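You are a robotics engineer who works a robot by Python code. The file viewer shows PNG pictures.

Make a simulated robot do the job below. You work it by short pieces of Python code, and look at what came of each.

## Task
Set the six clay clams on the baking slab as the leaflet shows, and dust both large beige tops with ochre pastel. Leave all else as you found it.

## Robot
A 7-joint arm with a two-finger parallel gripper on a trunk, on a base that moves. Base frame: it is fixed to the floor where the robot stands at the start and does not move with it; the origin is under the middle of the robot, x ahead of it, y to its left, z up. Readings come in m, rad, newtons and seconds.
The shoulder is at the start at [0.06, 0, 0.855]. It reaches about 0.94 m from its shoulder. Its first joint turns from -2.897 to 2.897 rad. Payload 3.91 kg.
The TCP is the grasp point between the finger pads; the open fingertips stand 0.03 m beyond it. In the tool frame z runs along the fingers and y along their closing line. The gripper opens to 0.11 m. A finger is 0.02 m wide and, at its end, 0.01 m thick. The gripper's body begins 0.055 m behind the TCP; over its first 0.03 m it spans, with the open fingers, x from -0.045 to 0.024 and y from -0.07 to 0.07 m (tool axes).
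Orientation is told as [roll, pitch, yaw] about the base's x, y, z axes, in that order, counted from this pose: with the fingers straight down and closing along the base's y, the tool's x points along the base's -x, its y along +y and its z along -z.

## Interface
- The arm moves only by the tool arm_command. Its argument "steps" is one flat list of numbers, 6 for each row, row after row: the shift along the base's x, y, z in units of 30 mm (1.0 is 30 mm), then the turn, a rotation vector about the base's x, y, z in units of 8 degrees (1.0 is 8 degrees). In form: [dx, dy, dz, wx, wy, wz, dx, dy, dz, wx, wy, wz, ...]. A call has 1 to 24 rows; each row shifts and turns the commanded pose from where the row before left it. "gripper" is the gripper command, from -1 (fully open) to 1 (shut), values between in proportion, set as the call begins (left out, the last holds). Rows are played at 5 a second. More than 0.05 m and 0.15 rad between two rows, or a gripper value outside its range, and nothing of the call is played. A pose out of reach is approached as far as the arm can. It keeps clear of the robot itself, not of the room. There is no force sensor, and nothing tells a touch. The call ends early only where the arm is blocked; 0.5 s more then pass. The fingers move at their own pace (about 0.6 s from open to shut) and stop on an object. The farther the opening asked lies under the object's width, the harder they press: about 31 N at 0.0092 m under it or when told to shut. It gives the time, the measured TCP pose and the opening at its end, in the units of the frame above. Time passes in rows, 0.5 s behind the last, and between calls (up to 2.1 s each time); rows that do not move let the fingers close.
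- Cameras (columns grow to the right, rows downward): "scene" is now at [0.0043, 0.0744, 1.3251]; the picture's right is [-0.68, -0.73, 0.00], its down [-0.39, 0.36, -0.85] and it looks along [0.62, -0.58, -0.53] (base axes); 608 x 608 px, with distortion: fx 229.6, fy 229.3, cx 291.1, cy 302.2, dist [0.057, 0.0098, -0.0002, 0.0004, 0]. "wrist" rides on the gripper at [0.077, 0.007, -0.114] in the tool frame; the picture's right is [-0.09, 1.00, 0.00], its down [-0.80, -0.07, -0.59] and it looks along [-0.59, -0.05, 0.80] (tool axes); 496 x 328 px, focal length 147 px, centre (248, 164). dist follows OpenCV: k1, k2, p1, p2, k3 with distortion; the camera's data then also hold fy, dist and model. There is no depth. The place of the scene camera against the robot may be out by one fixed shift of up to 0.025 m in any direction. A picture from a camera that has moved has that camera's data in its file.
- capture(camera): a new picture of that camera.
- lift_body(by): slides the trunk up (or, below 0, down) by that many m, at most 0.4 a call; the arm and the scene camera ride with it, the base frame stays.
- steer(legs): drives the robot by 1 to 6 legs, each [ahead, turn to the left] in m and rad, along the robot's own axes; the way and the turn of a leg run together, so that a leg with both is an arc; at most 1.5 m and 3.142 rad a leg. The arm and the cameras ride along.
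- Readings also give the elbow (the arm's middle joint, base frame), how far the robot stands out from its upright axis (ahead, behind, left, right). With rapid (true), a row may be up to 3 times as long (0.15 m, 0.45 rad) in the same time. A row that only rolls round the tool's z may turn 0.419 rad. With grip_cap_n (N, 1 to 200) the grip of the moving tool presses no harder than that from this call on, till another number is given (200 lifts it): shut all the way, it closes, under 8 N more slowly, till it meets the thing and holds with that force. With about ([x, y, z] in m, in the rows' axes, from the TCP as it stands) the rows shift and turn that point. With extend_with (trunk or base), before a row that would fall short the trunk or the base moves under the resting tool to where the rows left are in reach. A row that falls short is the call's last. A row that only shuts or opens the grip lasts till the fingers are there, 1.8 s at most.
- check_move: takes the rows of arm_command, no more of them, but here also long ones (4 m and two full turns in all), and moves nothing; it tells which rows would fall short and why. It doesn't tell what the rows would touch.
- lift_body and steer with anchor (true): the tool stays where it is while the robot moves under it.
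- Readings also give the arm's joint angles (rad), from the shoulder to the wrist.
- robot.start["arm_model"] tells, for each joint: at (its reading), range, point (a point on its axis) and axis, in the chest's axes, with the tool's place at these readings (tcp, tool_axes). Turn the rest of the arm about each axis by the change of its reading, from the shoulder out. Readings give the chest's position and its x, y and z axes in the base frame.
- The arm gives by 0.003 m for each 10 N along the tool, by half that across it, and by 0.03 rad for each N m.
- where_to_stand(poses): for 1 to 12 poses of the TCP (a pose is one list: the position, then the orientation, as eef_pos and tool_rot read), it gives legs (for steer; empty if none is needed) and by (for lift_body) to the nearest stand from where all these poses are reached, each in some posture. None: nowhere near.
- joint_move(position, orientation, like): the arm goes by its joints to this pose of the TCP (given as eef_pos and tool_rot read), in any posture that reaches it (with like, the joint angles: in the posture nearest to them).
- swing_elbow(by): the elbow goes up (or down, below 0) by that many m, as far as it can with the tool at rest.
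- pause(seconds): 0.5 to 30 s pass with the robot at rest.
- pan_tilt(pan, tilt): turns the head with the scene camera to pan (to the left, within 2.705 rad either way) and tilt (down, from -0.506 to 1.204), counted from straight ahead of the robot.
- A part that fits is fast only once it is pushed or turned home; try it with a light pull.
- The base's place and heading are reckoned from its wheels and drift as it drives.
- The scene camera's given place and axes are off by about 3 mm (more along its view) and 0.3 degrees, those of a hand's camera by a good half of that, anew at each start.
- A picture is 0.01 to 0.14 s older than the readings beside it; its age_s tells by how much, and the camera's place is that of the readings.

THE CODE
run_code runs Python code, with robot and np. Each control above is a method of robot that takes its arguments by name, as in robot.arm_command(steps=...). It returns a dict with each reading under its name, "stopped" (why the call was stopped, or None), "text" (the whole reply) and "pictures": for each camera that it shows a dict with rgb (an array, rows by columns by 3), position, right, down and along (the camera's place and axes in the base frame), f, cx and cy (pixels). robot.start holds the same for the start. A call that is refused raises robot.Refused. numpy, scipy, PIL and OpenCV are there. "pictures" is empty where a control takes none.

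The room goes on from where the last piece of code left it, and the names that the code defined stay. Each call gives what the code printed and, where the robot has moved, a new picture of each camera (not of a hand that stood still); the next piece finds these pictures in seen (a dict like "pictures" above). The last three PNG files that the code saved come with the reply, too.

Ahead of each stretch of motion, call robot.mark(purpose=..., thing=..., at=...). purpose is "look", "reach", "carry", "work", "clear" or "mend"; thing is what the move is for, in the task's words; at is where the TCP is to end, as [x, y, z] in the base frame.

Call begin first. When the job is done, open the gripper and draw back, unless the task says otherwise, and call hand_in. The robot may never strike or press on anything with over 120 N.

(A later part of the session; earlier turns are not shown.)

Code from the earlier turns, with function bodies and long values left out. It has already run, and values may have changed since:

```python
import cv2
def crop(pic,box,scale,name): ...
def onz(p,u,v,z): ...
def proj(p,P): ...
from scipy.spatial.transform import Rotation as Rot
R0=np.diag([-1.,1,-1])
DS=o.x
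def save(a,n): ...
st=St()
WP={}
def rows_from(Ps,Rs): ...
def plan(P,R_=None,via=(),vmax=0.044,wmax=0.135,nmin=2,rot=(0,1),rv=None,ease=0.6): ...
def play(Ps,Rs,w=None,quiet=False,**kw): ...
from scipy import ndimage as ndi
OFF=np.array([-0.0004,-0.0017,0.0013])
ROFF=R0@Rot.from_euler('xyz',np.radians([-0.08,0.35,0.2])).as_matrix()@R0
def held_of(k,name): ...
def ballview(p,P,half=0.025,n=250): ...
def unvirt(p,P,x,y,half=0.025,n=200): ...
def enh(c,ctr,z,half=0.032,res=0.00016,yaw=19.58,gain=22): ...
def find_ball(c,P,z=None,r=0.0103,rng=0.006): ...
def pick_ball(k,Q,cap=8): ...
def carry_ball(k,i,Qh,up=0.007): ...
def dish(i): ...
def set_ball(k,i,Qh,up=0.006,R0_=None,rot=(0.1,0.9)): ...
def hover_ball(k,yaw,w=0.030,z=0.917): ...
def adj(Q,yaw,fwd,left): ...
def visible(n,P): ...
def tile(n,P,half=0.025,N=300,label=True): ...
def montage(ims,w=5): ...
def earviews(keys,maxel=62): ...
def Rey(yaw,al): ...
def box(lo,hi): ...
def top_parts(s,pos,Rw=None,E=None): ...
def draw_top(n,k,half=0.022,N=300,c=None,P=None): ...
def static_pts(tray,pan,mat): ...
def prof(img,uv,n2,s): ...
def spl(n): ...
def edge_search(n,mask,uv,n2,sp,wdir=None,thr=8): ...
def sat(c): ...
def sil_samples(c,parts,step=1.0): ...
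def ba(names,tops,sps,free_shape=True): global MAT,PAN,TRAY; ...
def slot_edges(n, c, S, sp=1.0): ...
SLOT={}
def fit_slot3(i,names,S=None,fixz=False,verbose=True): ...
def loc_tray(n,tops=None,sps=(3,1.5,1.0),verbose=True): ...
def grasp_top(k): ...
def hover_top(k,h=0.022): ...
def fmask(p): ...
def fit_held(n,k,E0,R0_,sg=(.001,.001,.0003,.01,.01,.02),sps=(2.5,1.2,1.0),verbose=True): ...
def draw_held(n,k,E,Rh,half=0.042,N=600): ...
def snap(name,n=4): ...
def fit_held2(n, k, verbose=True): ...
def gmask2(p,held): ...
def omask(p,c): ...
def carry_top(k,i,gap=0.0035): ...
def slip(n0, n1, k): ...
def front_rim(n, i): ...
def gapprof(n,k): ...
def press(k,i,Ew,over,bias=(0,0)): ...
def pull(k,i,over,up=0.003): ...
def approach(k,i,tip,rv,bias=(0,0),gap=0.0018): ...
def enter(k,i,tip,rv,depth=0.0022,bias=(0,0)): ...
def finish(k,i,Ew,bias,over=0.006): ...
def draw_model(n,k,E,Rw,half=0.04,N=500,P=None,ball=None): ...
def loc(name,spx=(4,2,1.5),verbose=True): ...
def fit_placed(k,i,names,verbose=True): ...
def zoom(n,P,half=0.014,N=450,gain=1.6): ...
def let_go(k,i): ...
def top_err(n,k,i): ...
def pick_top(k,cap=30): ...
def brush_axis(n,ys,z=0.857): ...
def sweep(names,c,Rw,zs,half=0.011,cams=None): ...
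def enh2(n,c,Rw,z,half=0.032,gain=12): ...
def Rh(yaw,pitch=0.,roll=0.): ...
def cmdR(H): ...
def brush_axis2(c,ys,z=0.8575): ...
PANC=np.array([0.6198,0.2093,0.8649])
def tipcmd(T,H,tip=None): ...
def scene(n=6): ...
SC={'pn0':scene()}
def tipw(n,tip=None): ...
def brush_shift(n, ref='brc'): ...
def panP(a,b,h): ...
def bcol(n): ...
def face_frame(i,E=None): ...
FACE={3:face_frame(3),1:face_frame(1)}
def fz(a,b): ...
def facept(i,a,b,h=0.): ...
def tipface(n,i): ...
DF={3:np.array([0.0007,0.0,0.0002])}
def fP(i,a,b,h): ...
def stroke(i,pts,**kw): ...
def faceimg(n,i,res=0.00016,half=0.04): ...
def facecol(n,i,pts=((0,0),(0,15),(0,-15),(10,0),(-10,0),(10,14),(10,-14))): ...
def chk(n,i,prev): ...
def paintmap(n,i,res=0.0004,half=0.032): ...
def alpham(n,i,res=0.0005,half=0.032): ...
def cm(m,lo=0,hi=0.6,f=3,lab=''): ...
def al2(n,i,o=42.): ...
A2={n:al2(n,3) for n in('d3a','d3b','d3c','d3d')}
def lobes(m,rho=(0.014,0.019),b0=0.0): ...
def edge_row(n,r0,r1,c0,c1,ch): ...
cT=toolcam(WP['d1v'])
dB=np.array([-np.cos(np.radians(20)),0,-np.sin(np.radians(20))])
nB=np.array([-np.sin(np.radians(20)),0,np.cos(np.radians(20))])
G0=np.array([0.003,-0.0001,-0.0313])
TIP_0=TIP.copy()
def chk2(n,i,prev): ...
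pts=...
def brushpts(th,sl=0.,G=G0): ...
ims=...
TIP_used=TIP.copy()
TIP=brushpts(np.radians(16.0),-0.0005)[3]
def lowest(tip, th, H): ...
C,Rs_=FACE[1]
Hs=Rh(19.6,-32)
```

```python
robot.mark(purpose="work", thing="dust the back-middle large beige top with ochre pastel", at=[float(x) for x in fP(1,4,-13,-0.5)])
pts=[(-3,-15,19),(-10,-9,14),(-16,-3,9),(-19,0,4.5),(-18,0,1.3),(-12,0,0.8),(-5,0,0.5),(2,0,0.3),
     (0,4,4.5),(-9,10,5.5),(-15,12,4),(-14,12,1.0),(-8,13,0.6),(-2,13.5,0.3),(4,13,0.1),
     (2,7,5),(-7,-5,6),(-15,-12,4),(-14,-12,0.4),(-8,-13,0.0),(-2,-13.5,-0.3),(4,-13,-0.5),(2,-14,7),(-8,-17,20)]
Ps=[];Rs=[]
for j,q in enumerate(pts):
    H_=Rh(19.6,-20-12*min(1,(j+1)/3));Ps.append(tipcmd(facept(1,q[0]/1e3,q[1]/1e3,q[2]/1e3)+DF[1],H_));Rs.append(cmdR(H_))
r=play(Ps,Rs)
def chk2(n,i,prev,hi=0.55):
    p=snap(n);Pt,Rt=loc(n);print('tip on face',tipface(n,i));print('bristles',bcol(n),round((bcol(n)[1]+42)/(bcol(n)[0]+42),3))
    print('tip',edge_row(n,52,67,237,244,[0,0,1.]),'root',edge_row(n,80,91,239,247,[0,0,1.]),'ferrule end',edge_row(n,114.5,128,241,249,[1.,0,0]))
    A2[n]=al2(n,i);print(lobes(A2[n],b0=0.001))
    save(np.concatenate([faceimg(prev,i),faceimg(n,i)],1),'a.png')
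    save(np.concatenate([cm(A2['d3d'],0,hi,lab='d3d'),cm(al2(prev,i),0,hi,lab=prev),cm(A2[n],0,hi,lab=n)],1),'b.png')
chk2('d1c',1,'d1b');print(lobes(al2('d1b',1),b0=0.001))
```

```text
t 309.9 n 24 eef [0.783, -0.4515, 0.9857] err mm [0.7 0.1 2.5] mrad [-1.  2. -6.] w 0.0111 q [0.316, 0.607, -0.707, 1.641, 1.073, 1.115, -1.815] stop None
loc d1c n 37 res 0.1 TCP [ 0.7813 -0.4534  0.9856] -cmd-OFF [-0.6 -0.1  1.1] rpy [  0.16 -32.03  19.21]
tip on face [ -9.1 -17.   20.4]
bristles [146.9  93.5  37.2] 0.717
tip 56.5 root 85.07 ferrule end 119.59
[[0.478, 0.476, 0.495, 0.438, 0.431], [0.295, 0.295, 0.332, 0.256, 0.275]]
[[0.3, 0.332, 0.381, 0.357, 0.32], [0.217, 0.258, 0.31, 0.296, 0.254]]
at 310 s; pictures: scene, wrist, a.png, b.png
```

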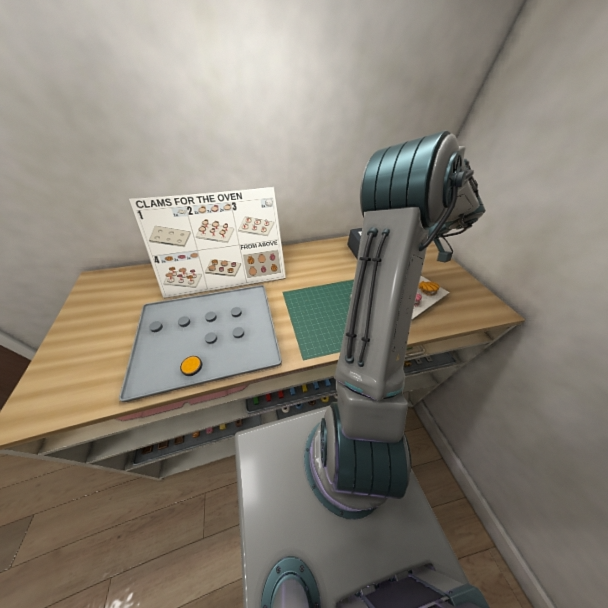

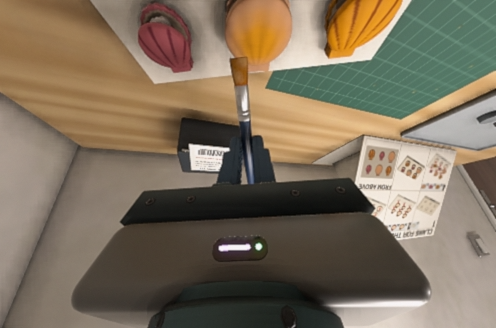

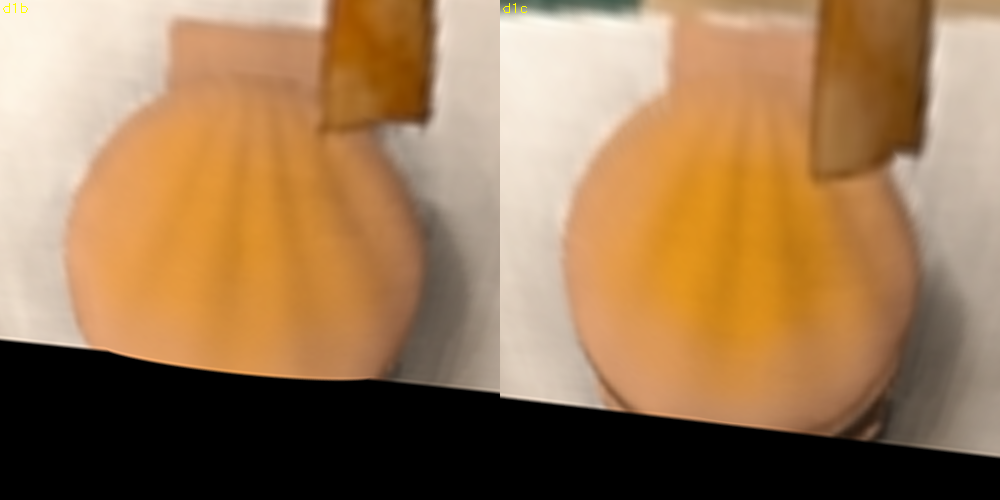

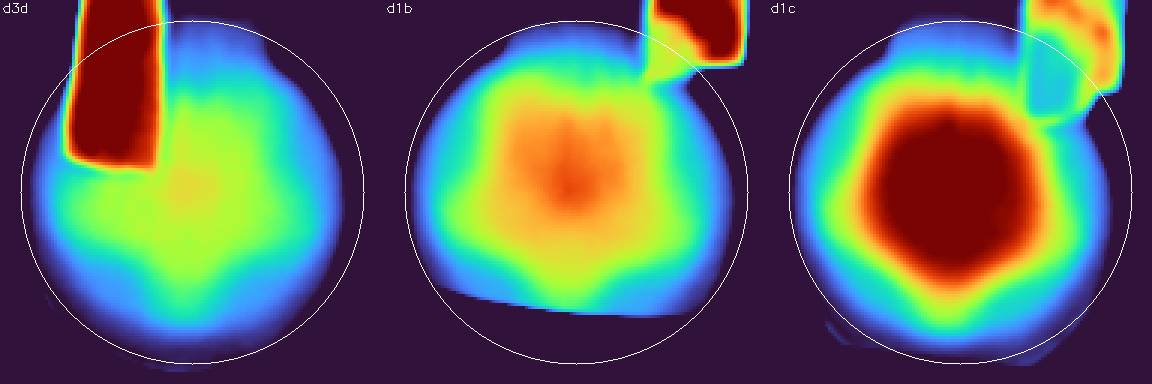

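```python
def lin(x): x=np.clip(x/255.,0,1);return np.where(x<0.04045,x/12.92,((x+0.055)/1.055)**2.4)
def al3(n,i):
    im=ndi.gaussian_filter(alpham(n,i)[1],(1,1,0));return 1-((im[...,2]+42)/(im[...,0]+42))/0.599
ns=[('d3b',3),('d3c',3),('d3d',3),('d1a',1),('d1b',1),('d1c',1)]
ims=[]
for n,i in ns:
    m=al3(n,i);im=cm(m,0,0.75,lab=n);big=cv2.resize(m,None,fx=3,fy=3,interpolation=cv2.INTER_CUBIC);q=np.floor(big/0.05);e=(q!=np.roll(q,1,0))|(q!=np.roll(q,1,1));im[e]=0;ims.append(im)
save(np.concatenate([np.concatenate(ims[:3],1),np.concatenate(ims[3:],1)],0),'a.png')
for n,i in ns:
    im=alpham(n,i)[1];print(n,'centre rgb',im[60:68,58:66].mean((0,1)).round(1),'profile b',np.round(al3(n,i)[64,14:116:8],2))
save(np.concatenate([cv2.resize(WP[n]['rgb'][0:125,190:320],None,fx=4,fy=4,interpolation=cv2.INTER_CUBIC) for n in('d1b','d1c')],1),'b.png')
```

```text
d3b centre rgb [177.5 115.8  49.6] profile b [0.07 0.17 0.23 0.29 0.3  0.32 0.31 0.26 0.23 0.19 0.14 0.07 0.02]
d3c centre rgb [209.7 138.5  54.5] profile b [0.07 0.17 0.24 0.29 0.32 0.35 0.37 0.33 0.29 0.25 0.2  0.13 0.07]
d3d centre rgb [128.2  78.8  26.1] profile b [0.09 0.2  0.24 0.28 0.29 0.32 0.33 0.32 0.29 0.26 0.22 0.17 0.08]
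d1a centre rgb [181.2 117.8  49.5] profile b [ 0.12  0.19  0.25  0.3   0.31  0.33  0.32  0.29  0.26  0.22  0.16  0.08
 -0.  ]
d1b centre rgb [211.9 138.1  42.1] profile b [0.12 0.23 0.29 0.35 0.38 0.42 0.45 0.42 0.39 0.34 0.26 0.2  0.11]
d1c centre rgb [210.3 135.1  20.4] profile b [0.13 0.26 0.39 0.54 0.56 0.58 0.59 0.57 0.55 0.49 0.32 0.19 0.09]
at 310 s; pictures: a.png, b.png
```

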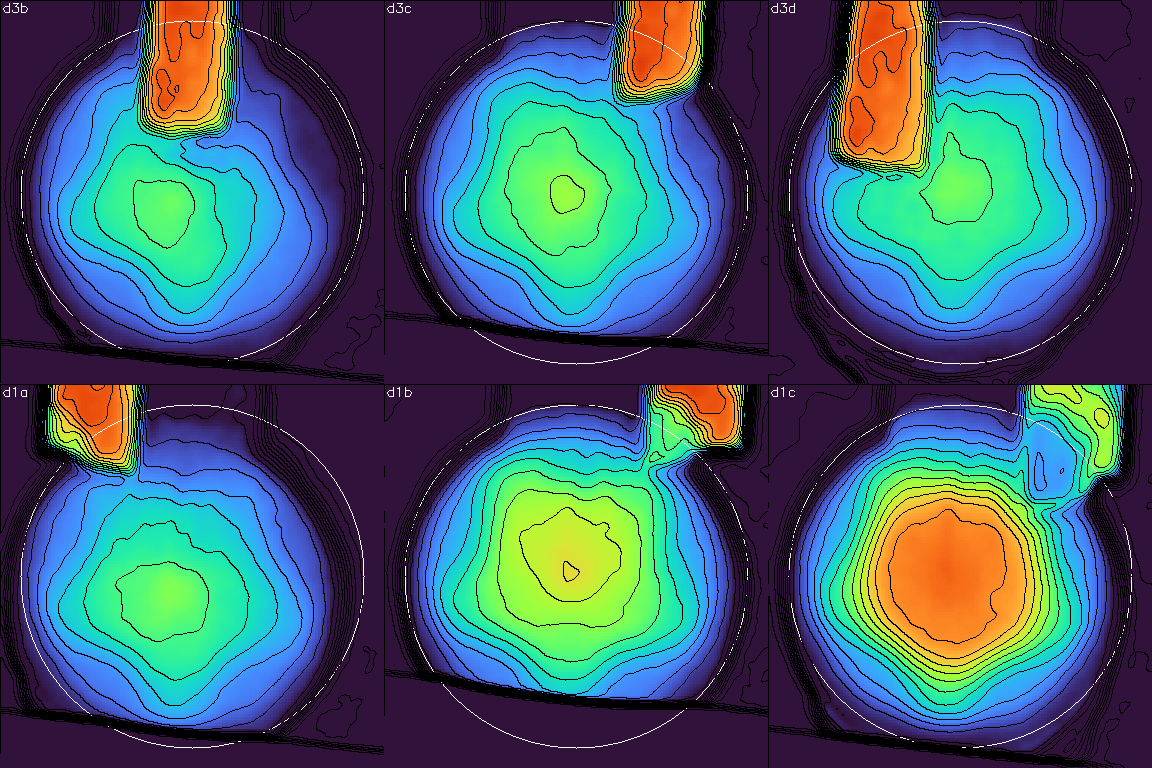

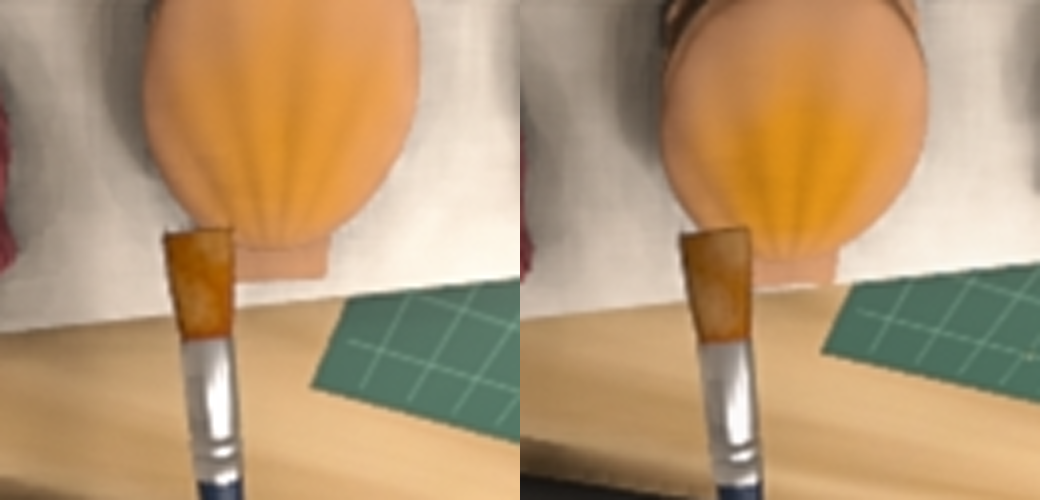

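```python
ns=['brc','d3v','d3d','d1a','d1b','d1c']
ims=[]
for n in ns:
    im=cv2.resize(WP[n]['rgb'][50:190,226:264],None,fx=6,fy=7,interpolation=cv2.INTER_CUBIC).copy();im=(255*(im/255.)**0.7).astype(np.uint8);cv2.putText(im,n,(2,12),0,.45,(255,255,0),1)
    for row in (56.5,84,117,120,138): cv2.line(im,(0,int((row-50+.5)*7)),(35,int((row-50+.5)*7)),(0,255,0),1)
    ims.append(im)
save(np.concatenate(ims,1),'a.png')
import matplotlib
```

```text
Traceback (most recent call last):
  File "code121", line 8, in <module>
    import matplotlib
ModuleNotFoundError: No module named 'matplotlib'
at 310 s; pictures: a.png
```

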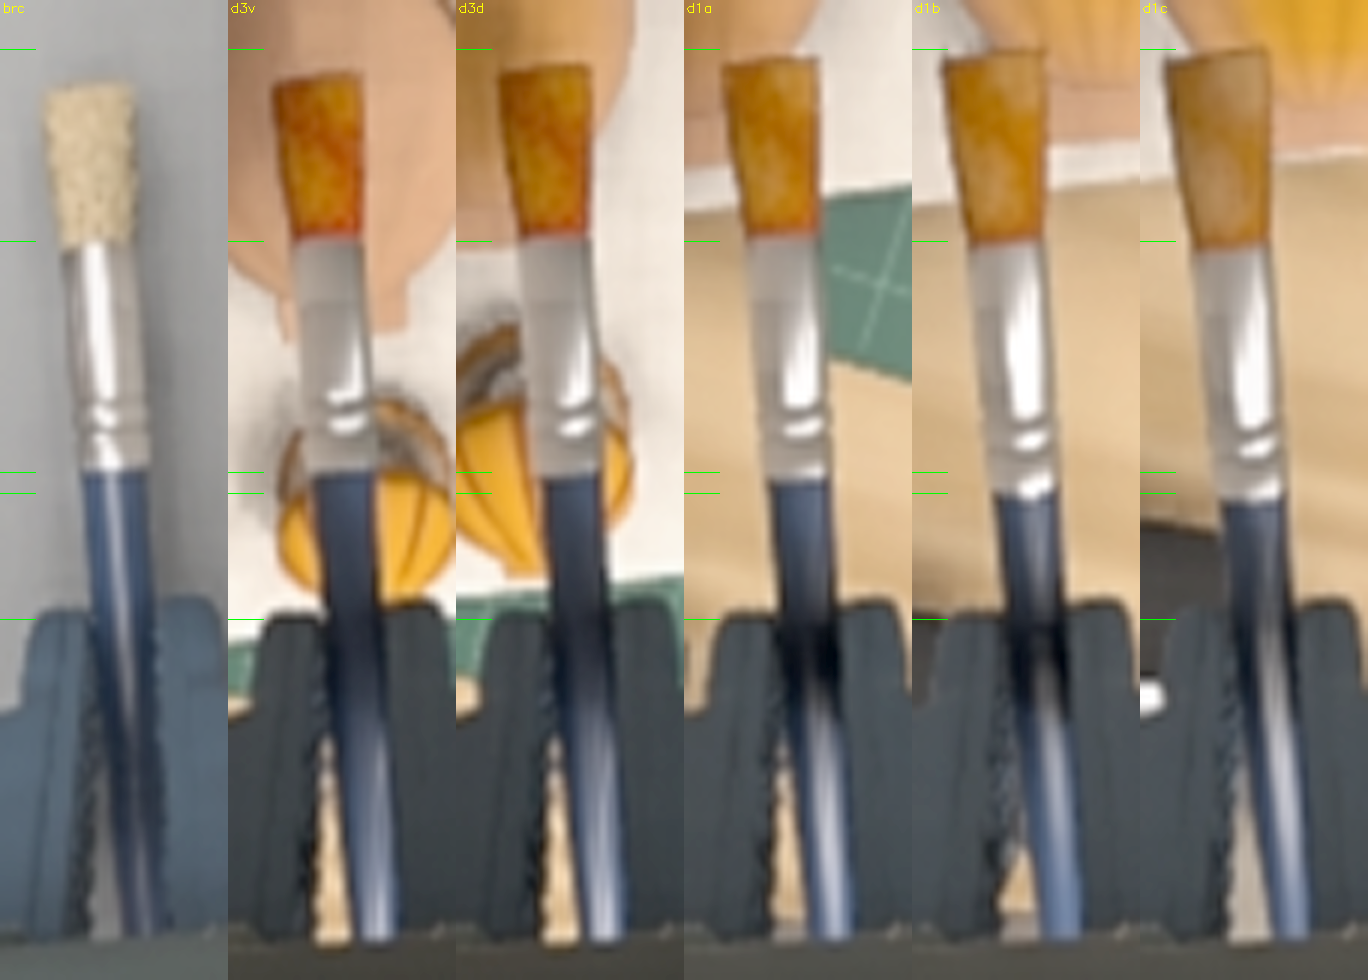

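```python
TH=18.0;TIP=brushpts(np.radians(TH),-0.0007)[3];print(TIP)
Hs=Rh(19.6,-35);Hp=Rh(-30,-35)
Pg=panP(-0.008,0,0.010)
Ps,Rs=plan(Pg,cmdR(Hp),via=[st.P+[0,0.01,0.06],0.5*(st.P+Pg)+[0.0,0,0.05],Pg+[0,-0.01,0.06]],rot=(0.06,0.92))
for P_,R_ in zip(Ps,Rs):
    H_=R_@ROFF@R0.T;print(np.round(P_,3),'tip',np.round(P_+OFF+H_@TIP,3))
c=robot.check_move(steps=rows_from(Ps,Rs));print(c['text'])
if 'every row' in c['text']:
    robot.mark(purpose="carry", thing="brush to the ochre pastel", at=[float(x) for x in Pg])
    r=play(Ps,Rs)
    p=snap('pn3');Pt,Rt=loc_tray('pn3',tops=[]);print('tip-pan',np.round((tipw('pn3')-PANC)*1000,1),bcol('pn3'))
    SC['pn3']=scene();crop(SC['pn3'],(160,280,260,390),9,'a.png');crop(SC['pn3'],(345,255,455,335),10,'b.png')
```

```text
[-0.07574961 -0.0006     -0.03406074]
[ 0.779 -0.434  1.001] tip [ 0.736 -0.452  0.933]
[ 0.773 -0.402  1.01 ] tip [ 0.729 -0.418  0.942]
[ 0.764 -0.36   1.015] tip [ 0.72  -0.373  0.947]
[ 0.756 -0.317  1.017] tip [ 0.71  -0.328  0.949]
[ 0.747 -0.275  1.018] tip [ 0.701 -0.283  0.95 ]
[ 0.738 -0.233  1.017] tip [ 0.693 -0.238  0.949]
[ 0.729 -0.19   1.016] tip [ 0.684 -0.193  0.947]
[ 0.72  -0.148  1.014] tip [ 0.675 -0.148  0.945]
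[ 0.711 -0.106  1.012] tip [ 0.667 -0.103  0.943]
[ 0.703 -0.064  1.008] tip [ 0.659 -0.058  0.939]
[ 0.694 -0.022  1.005] tip [ 0.651 -0.013  0.935]
[0.685 0.02  1.   ] tip [0.643 0.032 0.93 ]
[0.676 0.062 0.994] tip [0.636 0.076 0.925]
[0.668 0.104 0.987] tip [0.629 0.12  0.917]
[0.659 0.145 0.977] tip [0.622 0.164 0.907]
[0.653 0.177 0.964] tip [0.616 0.196 0.894]
[0.65  0.193 0.945] tip [0.613 0.212 0.875]
every row is in reach
t 314.3 n 17 eef [0.6494, 0.1939, 0.9459] err mm [-1.   0.8  0.5] mrad [-1.  2. -0.] w 0.0111 q [-0.48, 0.384, 0.632, 2.108, -1.035, 1.045, 2.283] stop None
loc_tray pn3 135 d [-2.6  0.8 -1.8  1.1 -5.1  2.1] res 0.08 TCP [0.6483 0.194  0.9448]
tip-pan [-8.1  5.5  8.3] [130.8  82.7  32.5]
at 314 s; pictures: scene, wrist, a.png, b.png
```

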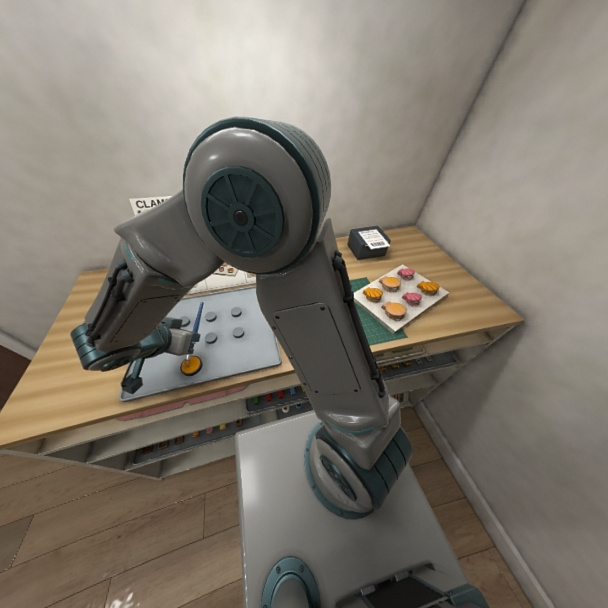

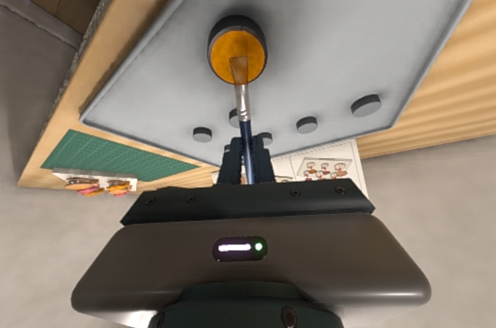

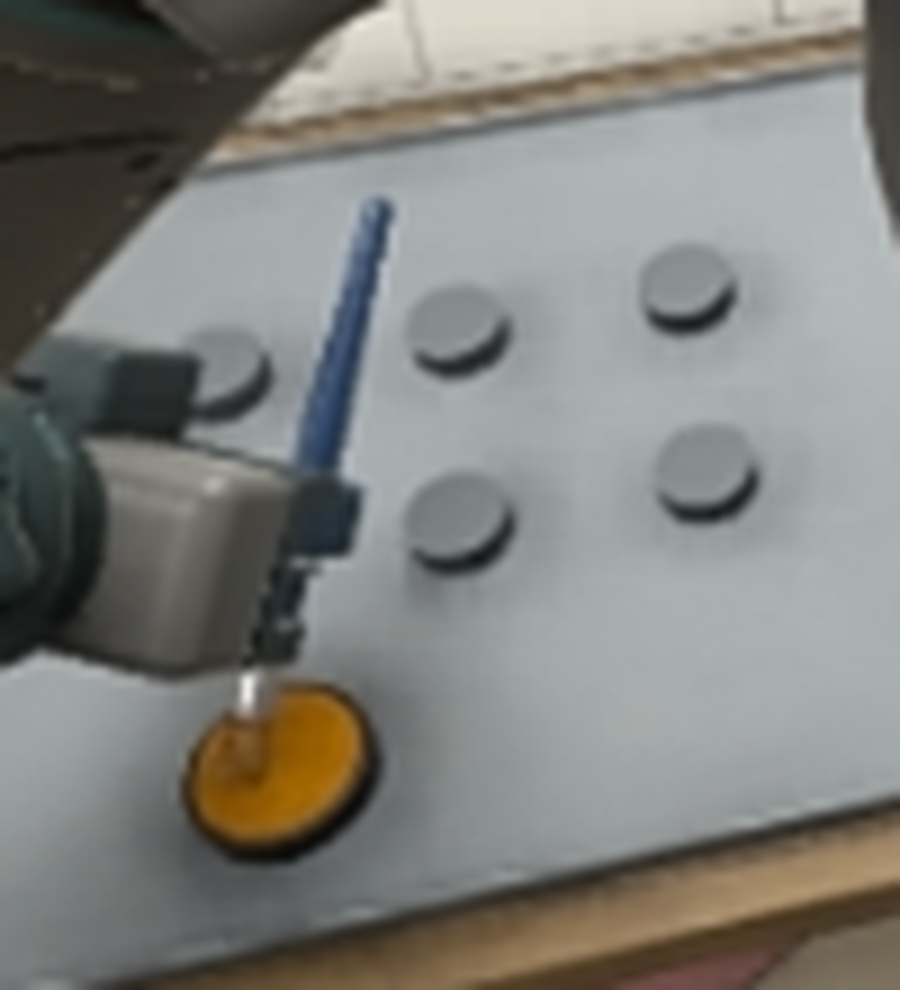

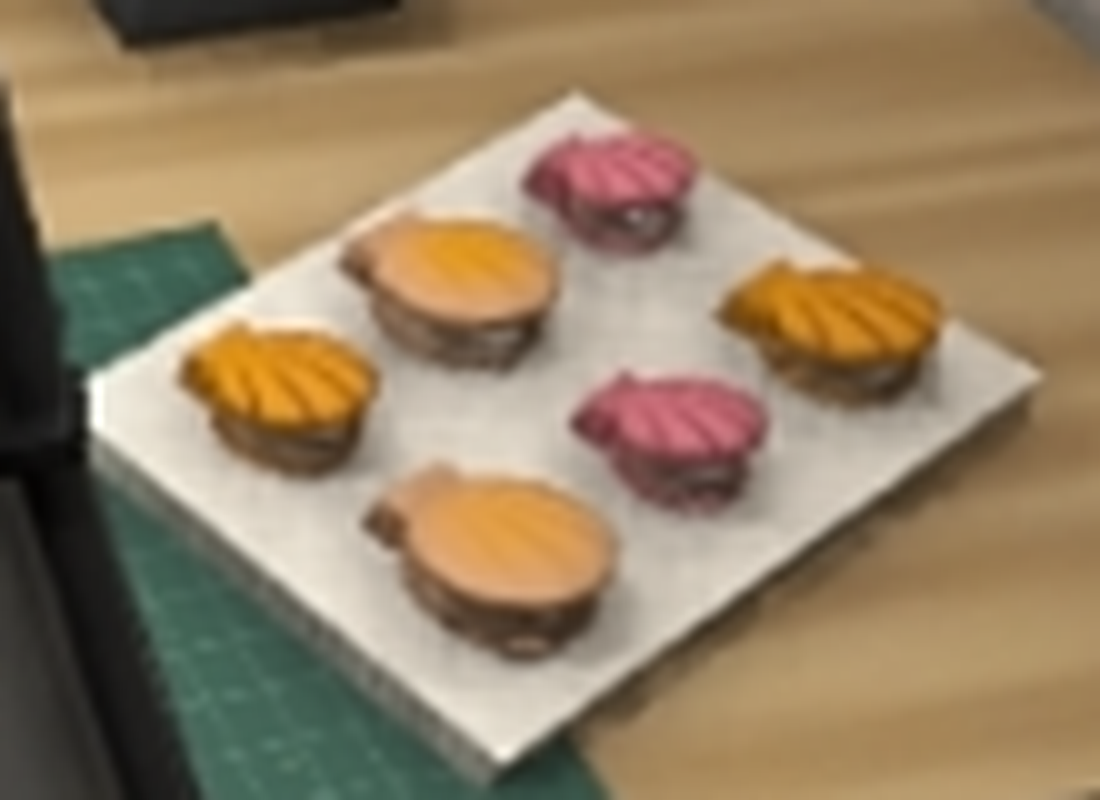

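```python
def scam(n):
    c=dict(SC[n]);c['position']=np.array(c['position'])+DS;return c
BUTT0=TIP_0-0.1725*dB
def bpts(th,sl=0.):
    P=np.array([TIP_0,TIP_0-0.0493*dB,BUTT0])+sl*dB;return (P-G0)@Rot.from_rotvec([0,np.radians(th),0]).as_matrix().T+G0
ims=[]
for n,ths in(('pn0',[0]),('pn2',[2]),('pn3',[14,18,22])):
    c=scam(n);p=WP[n];x0,y0=175,285;f=10
    im=cv2.resize(SC[n]['rgb'][y0:y0+95,x0:x0+40],None,fx=f,fy=f,interpolation=cv2.INTER_CUBIC).copy()
    d0=proj(c,PANC)[0]
    for th,col in zip(ths,[(255,0,0),(0,255,0),(0,255,255)]):
        for uv in proj(c,np.r_[bpts(th)@(p['Rt']@R0.T).T+p['Pt'],[PANC]]):
            cv2.circle(im,tuple(np.round((uv-[x0,y0]+.5)*f).astype(int)),2,col,-1)
    ims.append(im)
save(np.concatenate(ims,1),'a.png')
```

```text
at 314 s; pictures: a.png
```

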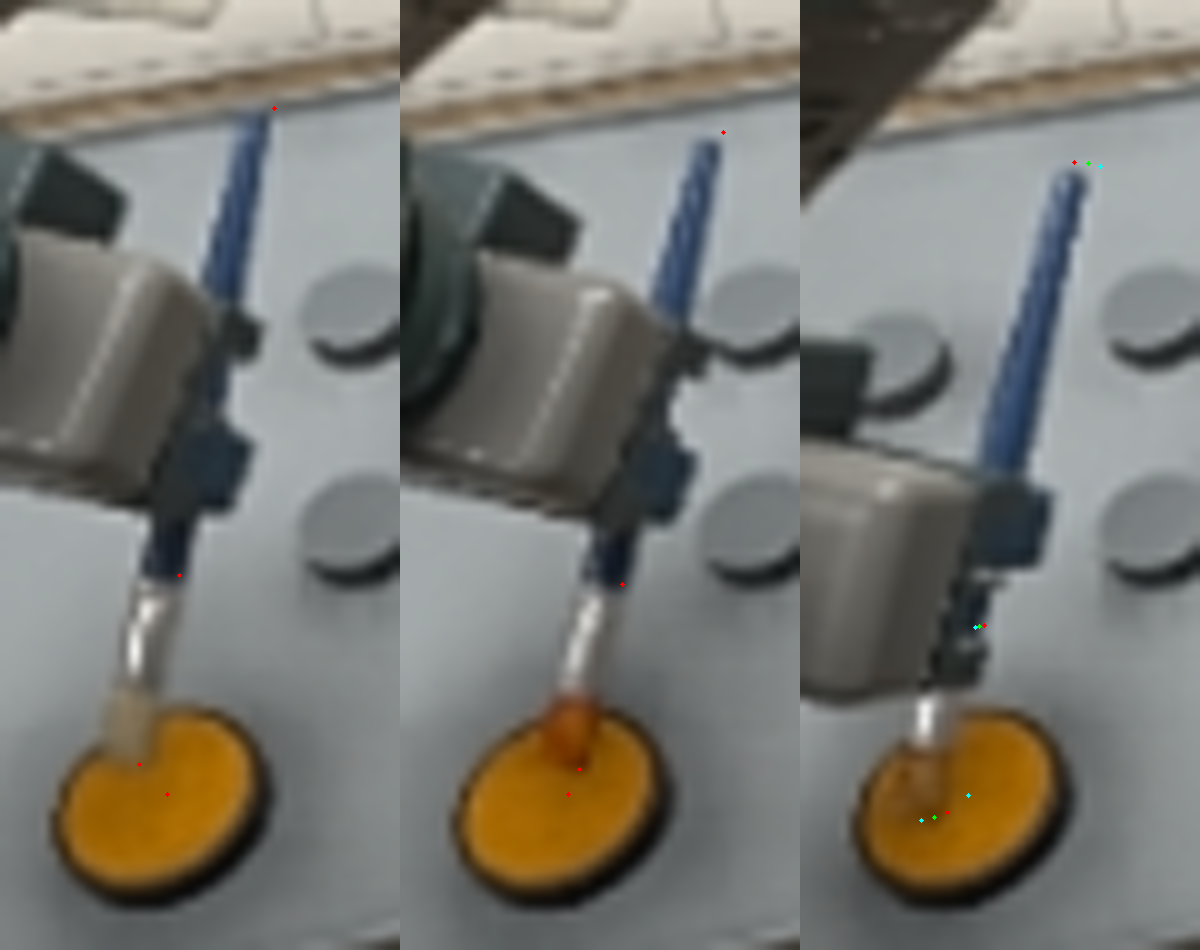

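```python
robot.mark(purpose="work", thing="load the brush with ochre pastel", at=[float(x) for x in panP(0.011,0,0.0012)])
Ps=[panP(-0.009,0,0.005),panP(-0.008,0,0.0024),panP(-0.002,0,0.0019),panP(0.005,0,0.0015),panP(0.011,0,0.0012)]
r=play(Ps,[st.R]*len(Ps))
p=snap('pn4');Pt,Rt=loc_tray('pn4',tops=[]);print('tip-pan',np.round((tipw('pn4')-PANC)*1000,1),bcol('pn4'),round((bcol('pn4')[1]+42)/(bcol('pn4')[0]+42),3))
save(np.concatenate([WP[n]['rgb'][5:135,195:290].repeat(6,0).repeat(6,1) for n in('pn3','pn4')],1),'a.png')
for n in('pn3','pn4'): print('root',edge_row(n,80,91,239,247,[0,0,1.]),'ferrule end',edge_row(n,117,128,241,249,[1.,0,0]))
```

```text
t 315.7 n 5 eef [0.6666, 0.1846, 0.9381] err mm [-0.2  1.   1.5] mrad [-2.  2. -1.] w 0.0111 q [-0.457, 0.4, 0.606, 2.11, -1.066, 1.012, 2.272] stop None
loc_tray pn4 125 d [-2.   0.8 -1.5  0.9 -4.3  1.3] res 0.08 TCP [0.6653 0.1844 0.9371]
tip-pan [ 8.8 -4.2  0.6] [126.2  79.5  30.7] 0.722
root 84.27 ferrule end 120.68
root 84.27 ferrule end 120.68
at 316 s; pictures: scene, wrist, a.png
```

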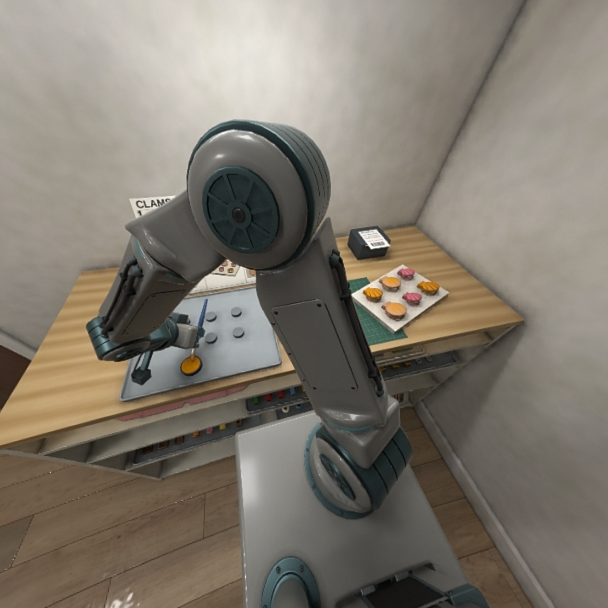

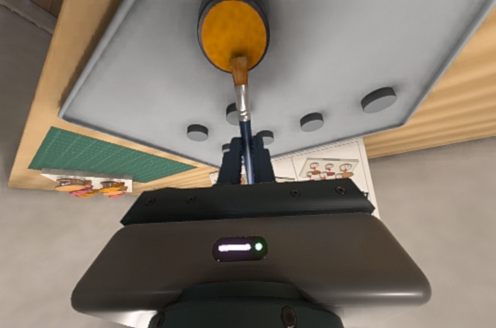

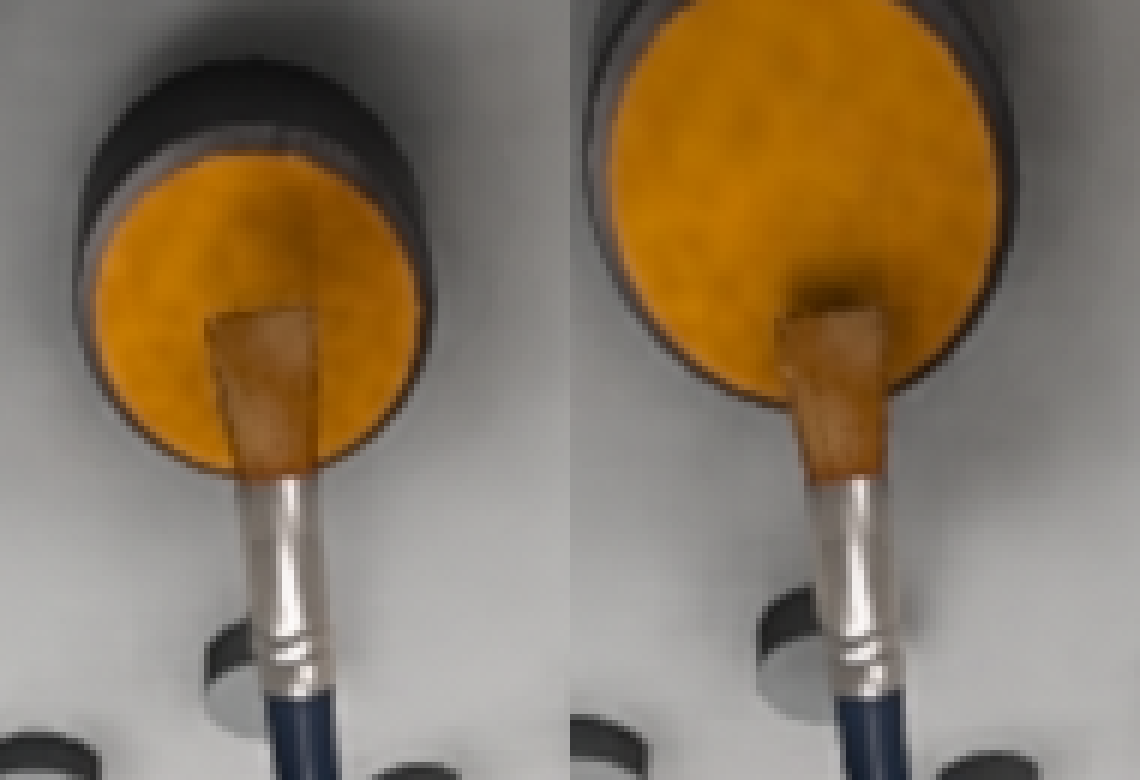

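```python
Ps=[panP(0.002,0,0.003),panP(-0.007,0,0.002),panP(-0.008,0,0.0004),panP(-0.002,0,0.0),panP(0.005,0,-0.0003),panP(0.011,0,-0.0005)]
r=play(Ps,[st.R]*len(Ps))
p=snap('pn5');Pt,Rt=loc_tray('pn5',tops=[]);print('tip-pan',np.round((tipw('pn5')-PANC)*1000,1),bcol('pn5'),round((bcol('pn5')[1]+42)/(bcol('pn5')[0]+42),3))
save(np.concatenate([WP[n]['rgb'][5:135,195:290].repeat(6,0).repeat(6,1) for n in('pn4','pn5')],1),'a.png')
for n in('pn4','pn5'): print('root',edge_row(n,80,91,239,247,[0,0,1.]),'ferrule end',edge_row(n,117,128,241,249,[1.,0,0]))
```

```text
t 317.2 n 6 eef [0.6677, 0.1829, 0.9373] err mm [ 0.9 -0.7  2.4] mrad [-1.  4. -1.] w 0.0111 q [-0.44, 0.405, 0.625, 2.112, -1.077, 1.018, 2.279] stop None
loc_tray pn5 123 d [-2.1  0.9 -2.   0.2 -4.4  0.8] res 0.07 TCP [0.6658 0.1835 0.9355]
tip-pan [ 9.3 -5.1 -1. ] [135.   59.7   1.8] 0.575
root 84.27 ferrule end 120.68
root 84.78 ferrule end 121.18
at 317 s; pictures: scene, wrist, a.png
```

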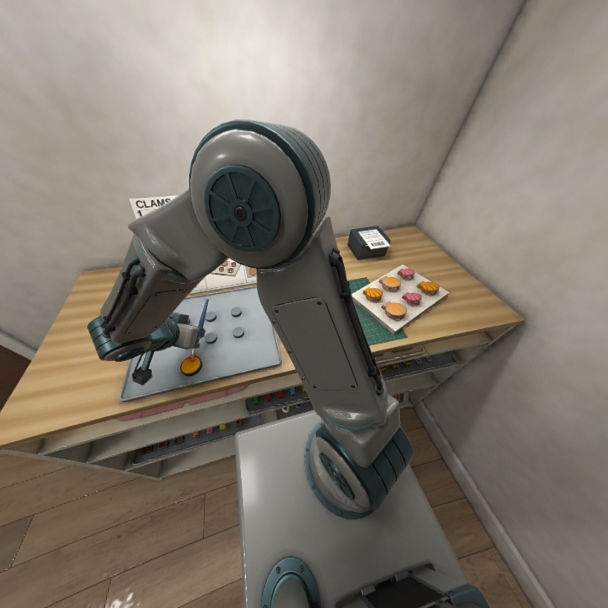

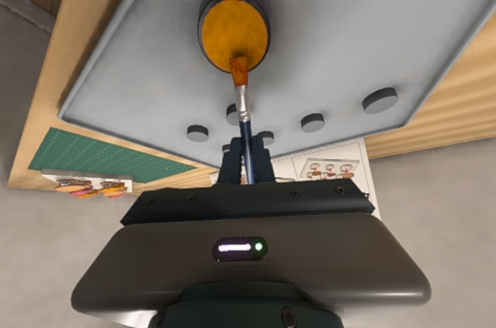

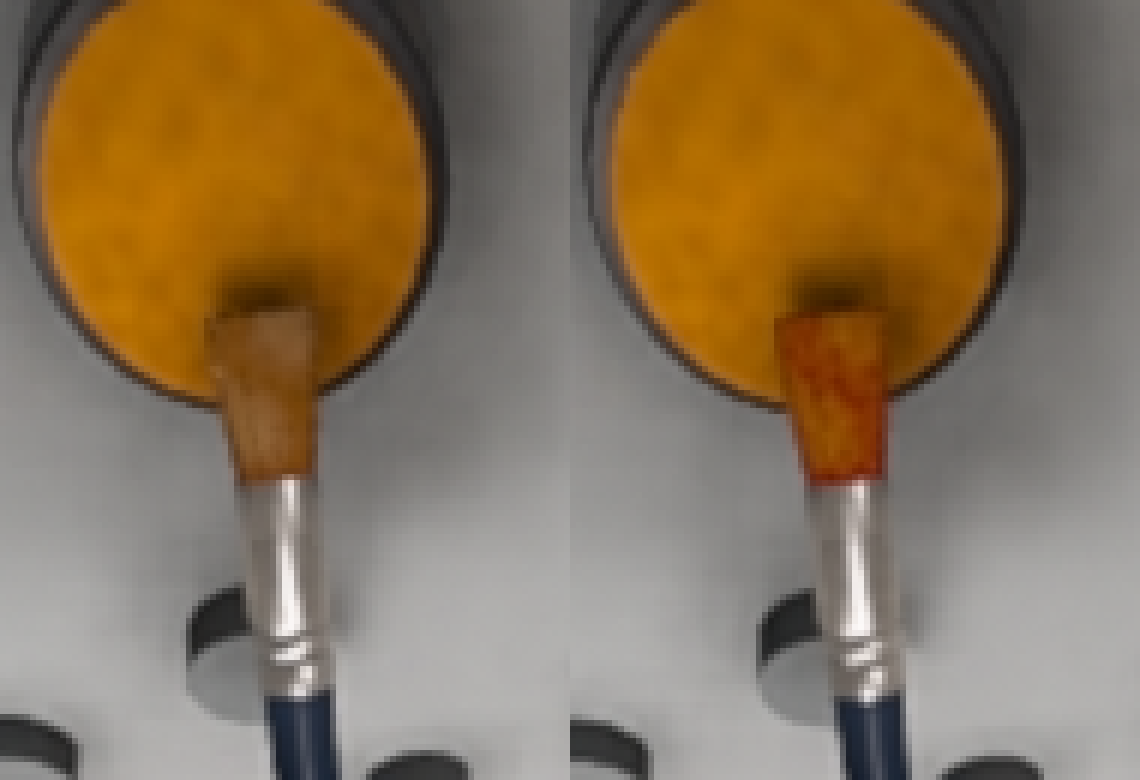

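```python
TH=20.0;TIP=brushpts(np.radians(TH),-0.0007)[3];print(TIP)
Hs=Rh(19.6,-36);DF[3]=np.array([0.0005,0.0,-0.0003])
Pg=fP(3,-19,0,9)
Ps,Rs=plan(Pg,cmdR(Hs),via=[st.P+[0,0,0.08],0.5*(st.P+Pg)+[0.04,0,0.06],Pg+[0,0.01,0.06]],rot=(0.06,0.92))
c=robot.check_move(steps=rows_from(Ps,Rs));print(c['text'])
if 'every row' in c['text']:
    robot.mark(purpose="carry", thing="loaded brush to the front-left large beige top", at=[float(x) for x in Pg])
    r=play(Ps,Rs)
    p=snap('d3w');Pt,Rt=loc('d3w');print('tip on face',tipface('d3w',3))
    save(p['rgb'][0:170,40:330].repeat(4,0).repeat(4,1),'a.png')
    print('tip',edge_row('d3w',52,67,237,244,[0,0,1.]),'root',edge_row('d3w',80,91,239,247,[0,0,1.]),'ferrule end',edge_row('d3w',117,128,241,249,[1.,0,0]))
    fit_placed('tB1',1,['d3w']);fit_placed('tB2',3,['d3w'])
    save(np.concatenate([draw_model(n,'tB1',SLOT[1][:3]+[0,0,0.0012],Rey(SLOT[1][3],0),half=0.045,N=500) for n in('d3v','d3w')],1),'b.png')
```

```text
[-0.07579799 -0.0006     -0.03131073]
every row is in reach
t 320.9 n 16 eef [0.6535, -0.3862, 0.976] err mm [0.4 0.7 2.4] mrad [-4. -1.  0.] w 0.0111 q [-1.079, -0.763, -1.681, 2.133, -0.344, 0.6, -0.876] stop None
loc d3w n 40 res 0.13 TCP [ 0.6511 -0.3883  0.9749] -cmd-OFF [-1.7  0.3  0. ] rpy [ -0.09 -36.12  19.57]
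tip on face [-19.8   0.7   8.6]
tip 55.59 root 84.66 ferrule end 120.99
tB1 root mm [-1.47 -0.    0.29] rot deg [-1.1  1.  -1.5] n 43 res 0.14
tB2 root mm [-1.25 -0.56  2.16] rot deg [-0.1  1.3 -2.5] n 63 res 0.21
at 321 s; pictures: scene, wrist, a.png, b.png
```

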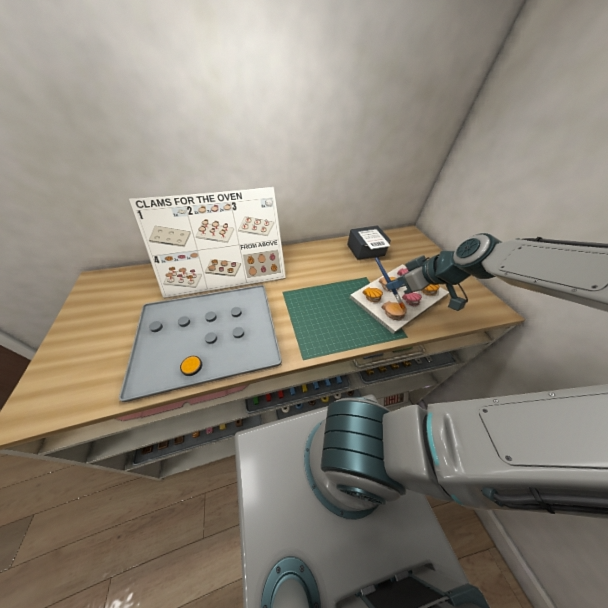

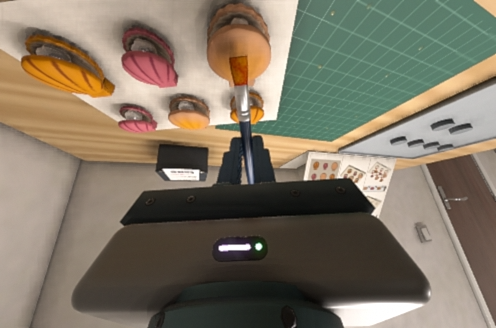

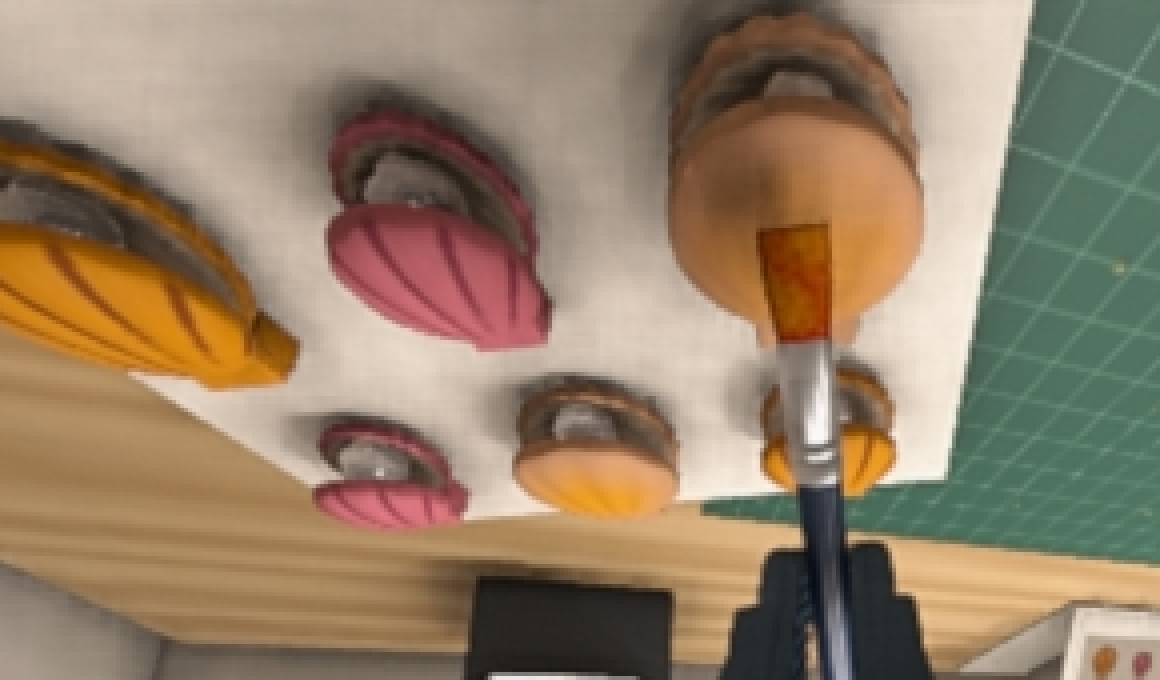

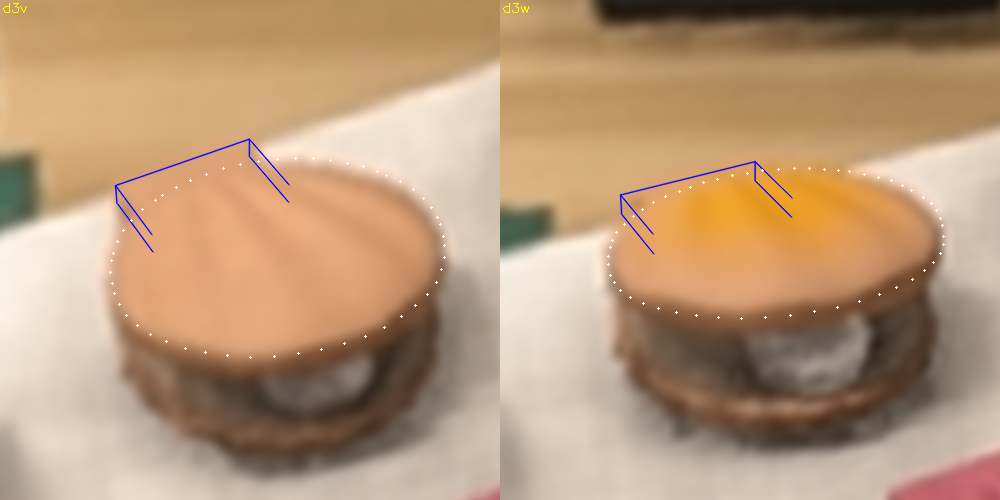

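```python
print({k:v for k,v in st.r.items() if k not in('pictures','text')})
S=scene();c=dict(S);c['position']=np.array(c['position'])+DS
for uv in((523,322),(418,226)): print('table corner',onz(c,*uv,0.8476))
for uv in((487,500),(430,410),(540,590)): print('skirting on floor',onz(c,*uv,0.0))
crop(S,(330,220,608,440),4,'a.png')
```

```text
{'stopped': None, 't': 320.9, 'eef_pos': [0.6535, -0.3862, 0.976], 'tool_rot': [-0.001, -0.634, 0.341], 'grip_width': 0.0111, 'joint angles': [-1.079, -0.763, -1.681, 2.133, -0.344, 0.6, -0.876], 'elbow': [0.2253, -0.3446, 1.2778], "joints allow a turn about the tool's z of": [4.712, -2.793], 'trunk travel left (down, up)': [-0.45, 0.16], 'robot x, y, heading': [0.2656, -0.0909, -0.021], 'stands out': [0.426, 0.259, 0.258, 0.389], 'chest position': [0.2617, -0.0917, 1.0038], 'chest axes': [[0.9997, -0.0227, 0.0001], [0.0227, 0.9997, -0.0001], [-0.0001, 0.0001, 1.0]], 'head pan, tilt': [-0.248, 0.848]}
table corner [ 0.51114693 -0.75126191  0.8476    ]
table corner [ 1.06868209 -0.79858966  0.8476    ]
skirting on floor [ 1.10601754e-01 -8.36796097e-01  2.22044605e-16]
skirting on floor [ 0.48284648 -0.85246735  0.        ]
skirting on floor [-0.11169158 -0.80797637  0.        ]
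at 321 s; pictures: a.png
```

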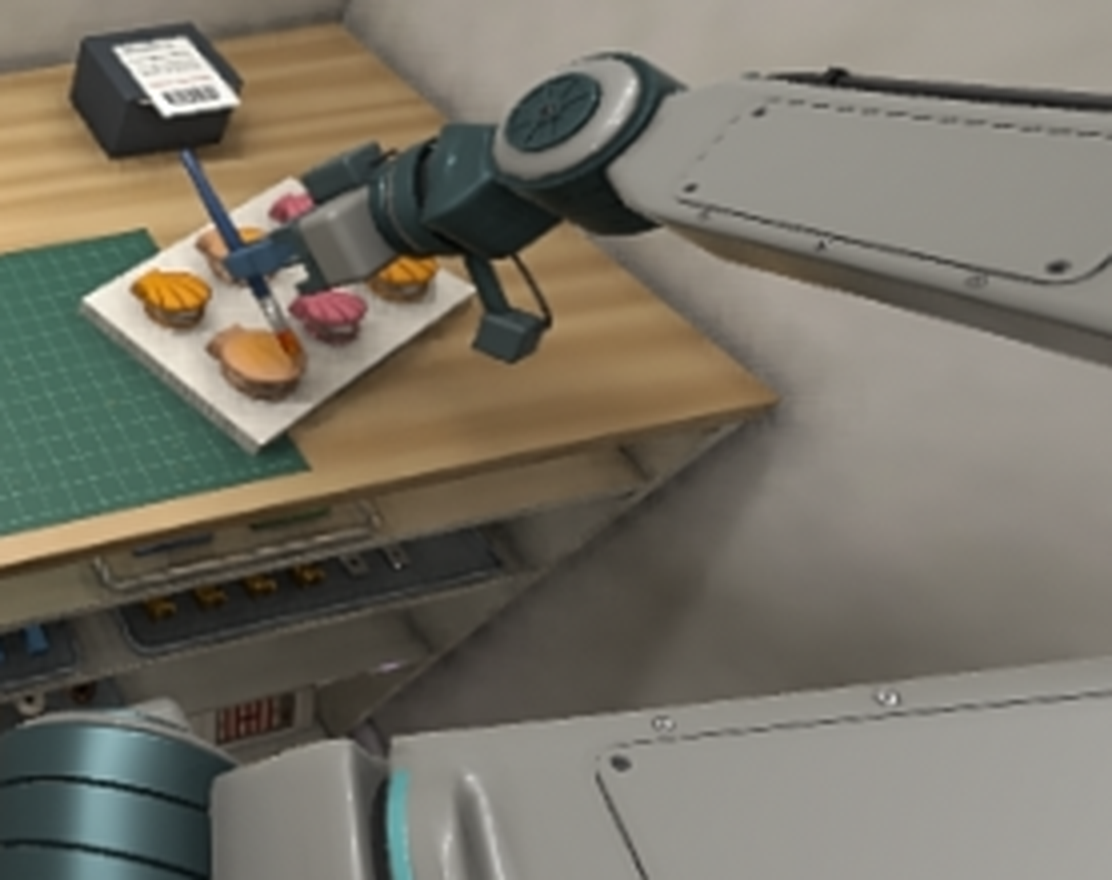

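```python
def lane(b,h0,h1,a0=-17,a1=16,n=5):
    out=[]
    for j in range(n+1):
        a=a0+(a1-a0)*j/n;out.append((a,b*(1-0.18*((a-0.5*(a0+a1))/(0.5*(a1-a0)))**2),h0+(h1-h0)*j/n))
    return out
def back(p,q,h=5.5):
    return [(p[0]-3,p[1]+0.2*(q[1]-p[1]),h-0.5),(0.5*(p[0]+q[0])-2,0.6*q[1]+0.4*p[1],h),(q[0]-1,q[1],h-1.5)]
def lanes(Ls):
    pts=list(Ls[0])
    for L_ in Ls[1:]: pts+=back(pts[-1],L_[0])+L_
    return pts
pts=[(-18.5,0,4.5)]+lanes([lane(0,1.4,0.6,n=4),lane(-14,0.9,0.1,-14,14,4),lane(14,-0.1,-0.8,-14,14,4)])+[(8,15,8),(-8,18,20)]
print(len(pts))
robot.mark(purpose="work", thing="dust the front-left large beige top with ochre pastel", at=[float(x) for x in fP(3,*pts[-3])])
r=stroke(3,pts)
def chk3(n,i,refs):
    p=snap(n);Pt,Rt=loc(n);print('tip on face',tipface(n,i));print('bristles',bcol(n),round((bcol(n)[1]+42)/(bcol(n)[0]+42),3))
    print('tip',edge_row(n,52,67,237,244,[0,0,1.]),'root',edge_row(n,80,92,239,247,[0,0,1.]),'ferrule end',edge_row(n,118,130,241,249,[1.,0,0]),'w',p['w'])
    print(lobes(al3(n,i),b0=0.001))
    top=[];bot=[]
    for m_,j in refs+[(n,i)]:
        m=al3(m_,j);im=cm(m,0,0.75,lab=m_);big=cv2.resize(m,None,fx=3,fy=3,interpolation=cv2.INTER_CUBIC);q=np.floor(big/0.1);e=(q!=np.roll(q,1,0))|(q!=np.roll(q,1,1));im[e]=0;bot.append(im)
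        top.append(faceimg(m_,j,res=0.08/383.5)[:384,:384])
    save(np.concatenate([np.concatenate(top,1),np.concatenate(bot,1)],0),'a.png')
    SC[n]=scene();crop(SC[n],(345,255,455,335),10,'b.png')
chk3('d3e',3,[('d1c',1),('d3w',3)])
```

```text
24
t 326.2 n 24 eef [0.6597, -0.3655, 0.9819] err mm [0.3 0.  0.2] mrad [-4.  0.  0.] w 0.0111 q [-1.079, -0.731, -1.641, 2.168, -0.337, 0.578, -0.829] stop None
loc d3e n 37 res 0.11 TCP [ 0.6583 -0.3671  0.9825] -cmd-OFF [-0.7  0.1 -0.6] rpy [ -0.07 -36.05  19.52]
tip on face [-7.9 18.2 19.1]
bristles [142.9  67.9   1.9] 0.594
tip 56.45 root 86.19 ferrule end 122.71 w 0.0111
[[0.283, 0.325, 0.321, 0.292, 0.283], [0.22, 0.259, 0.495, 0.23, 0.223]]
at 326 s; pictures: scene, wrist, a.png, b.png
```

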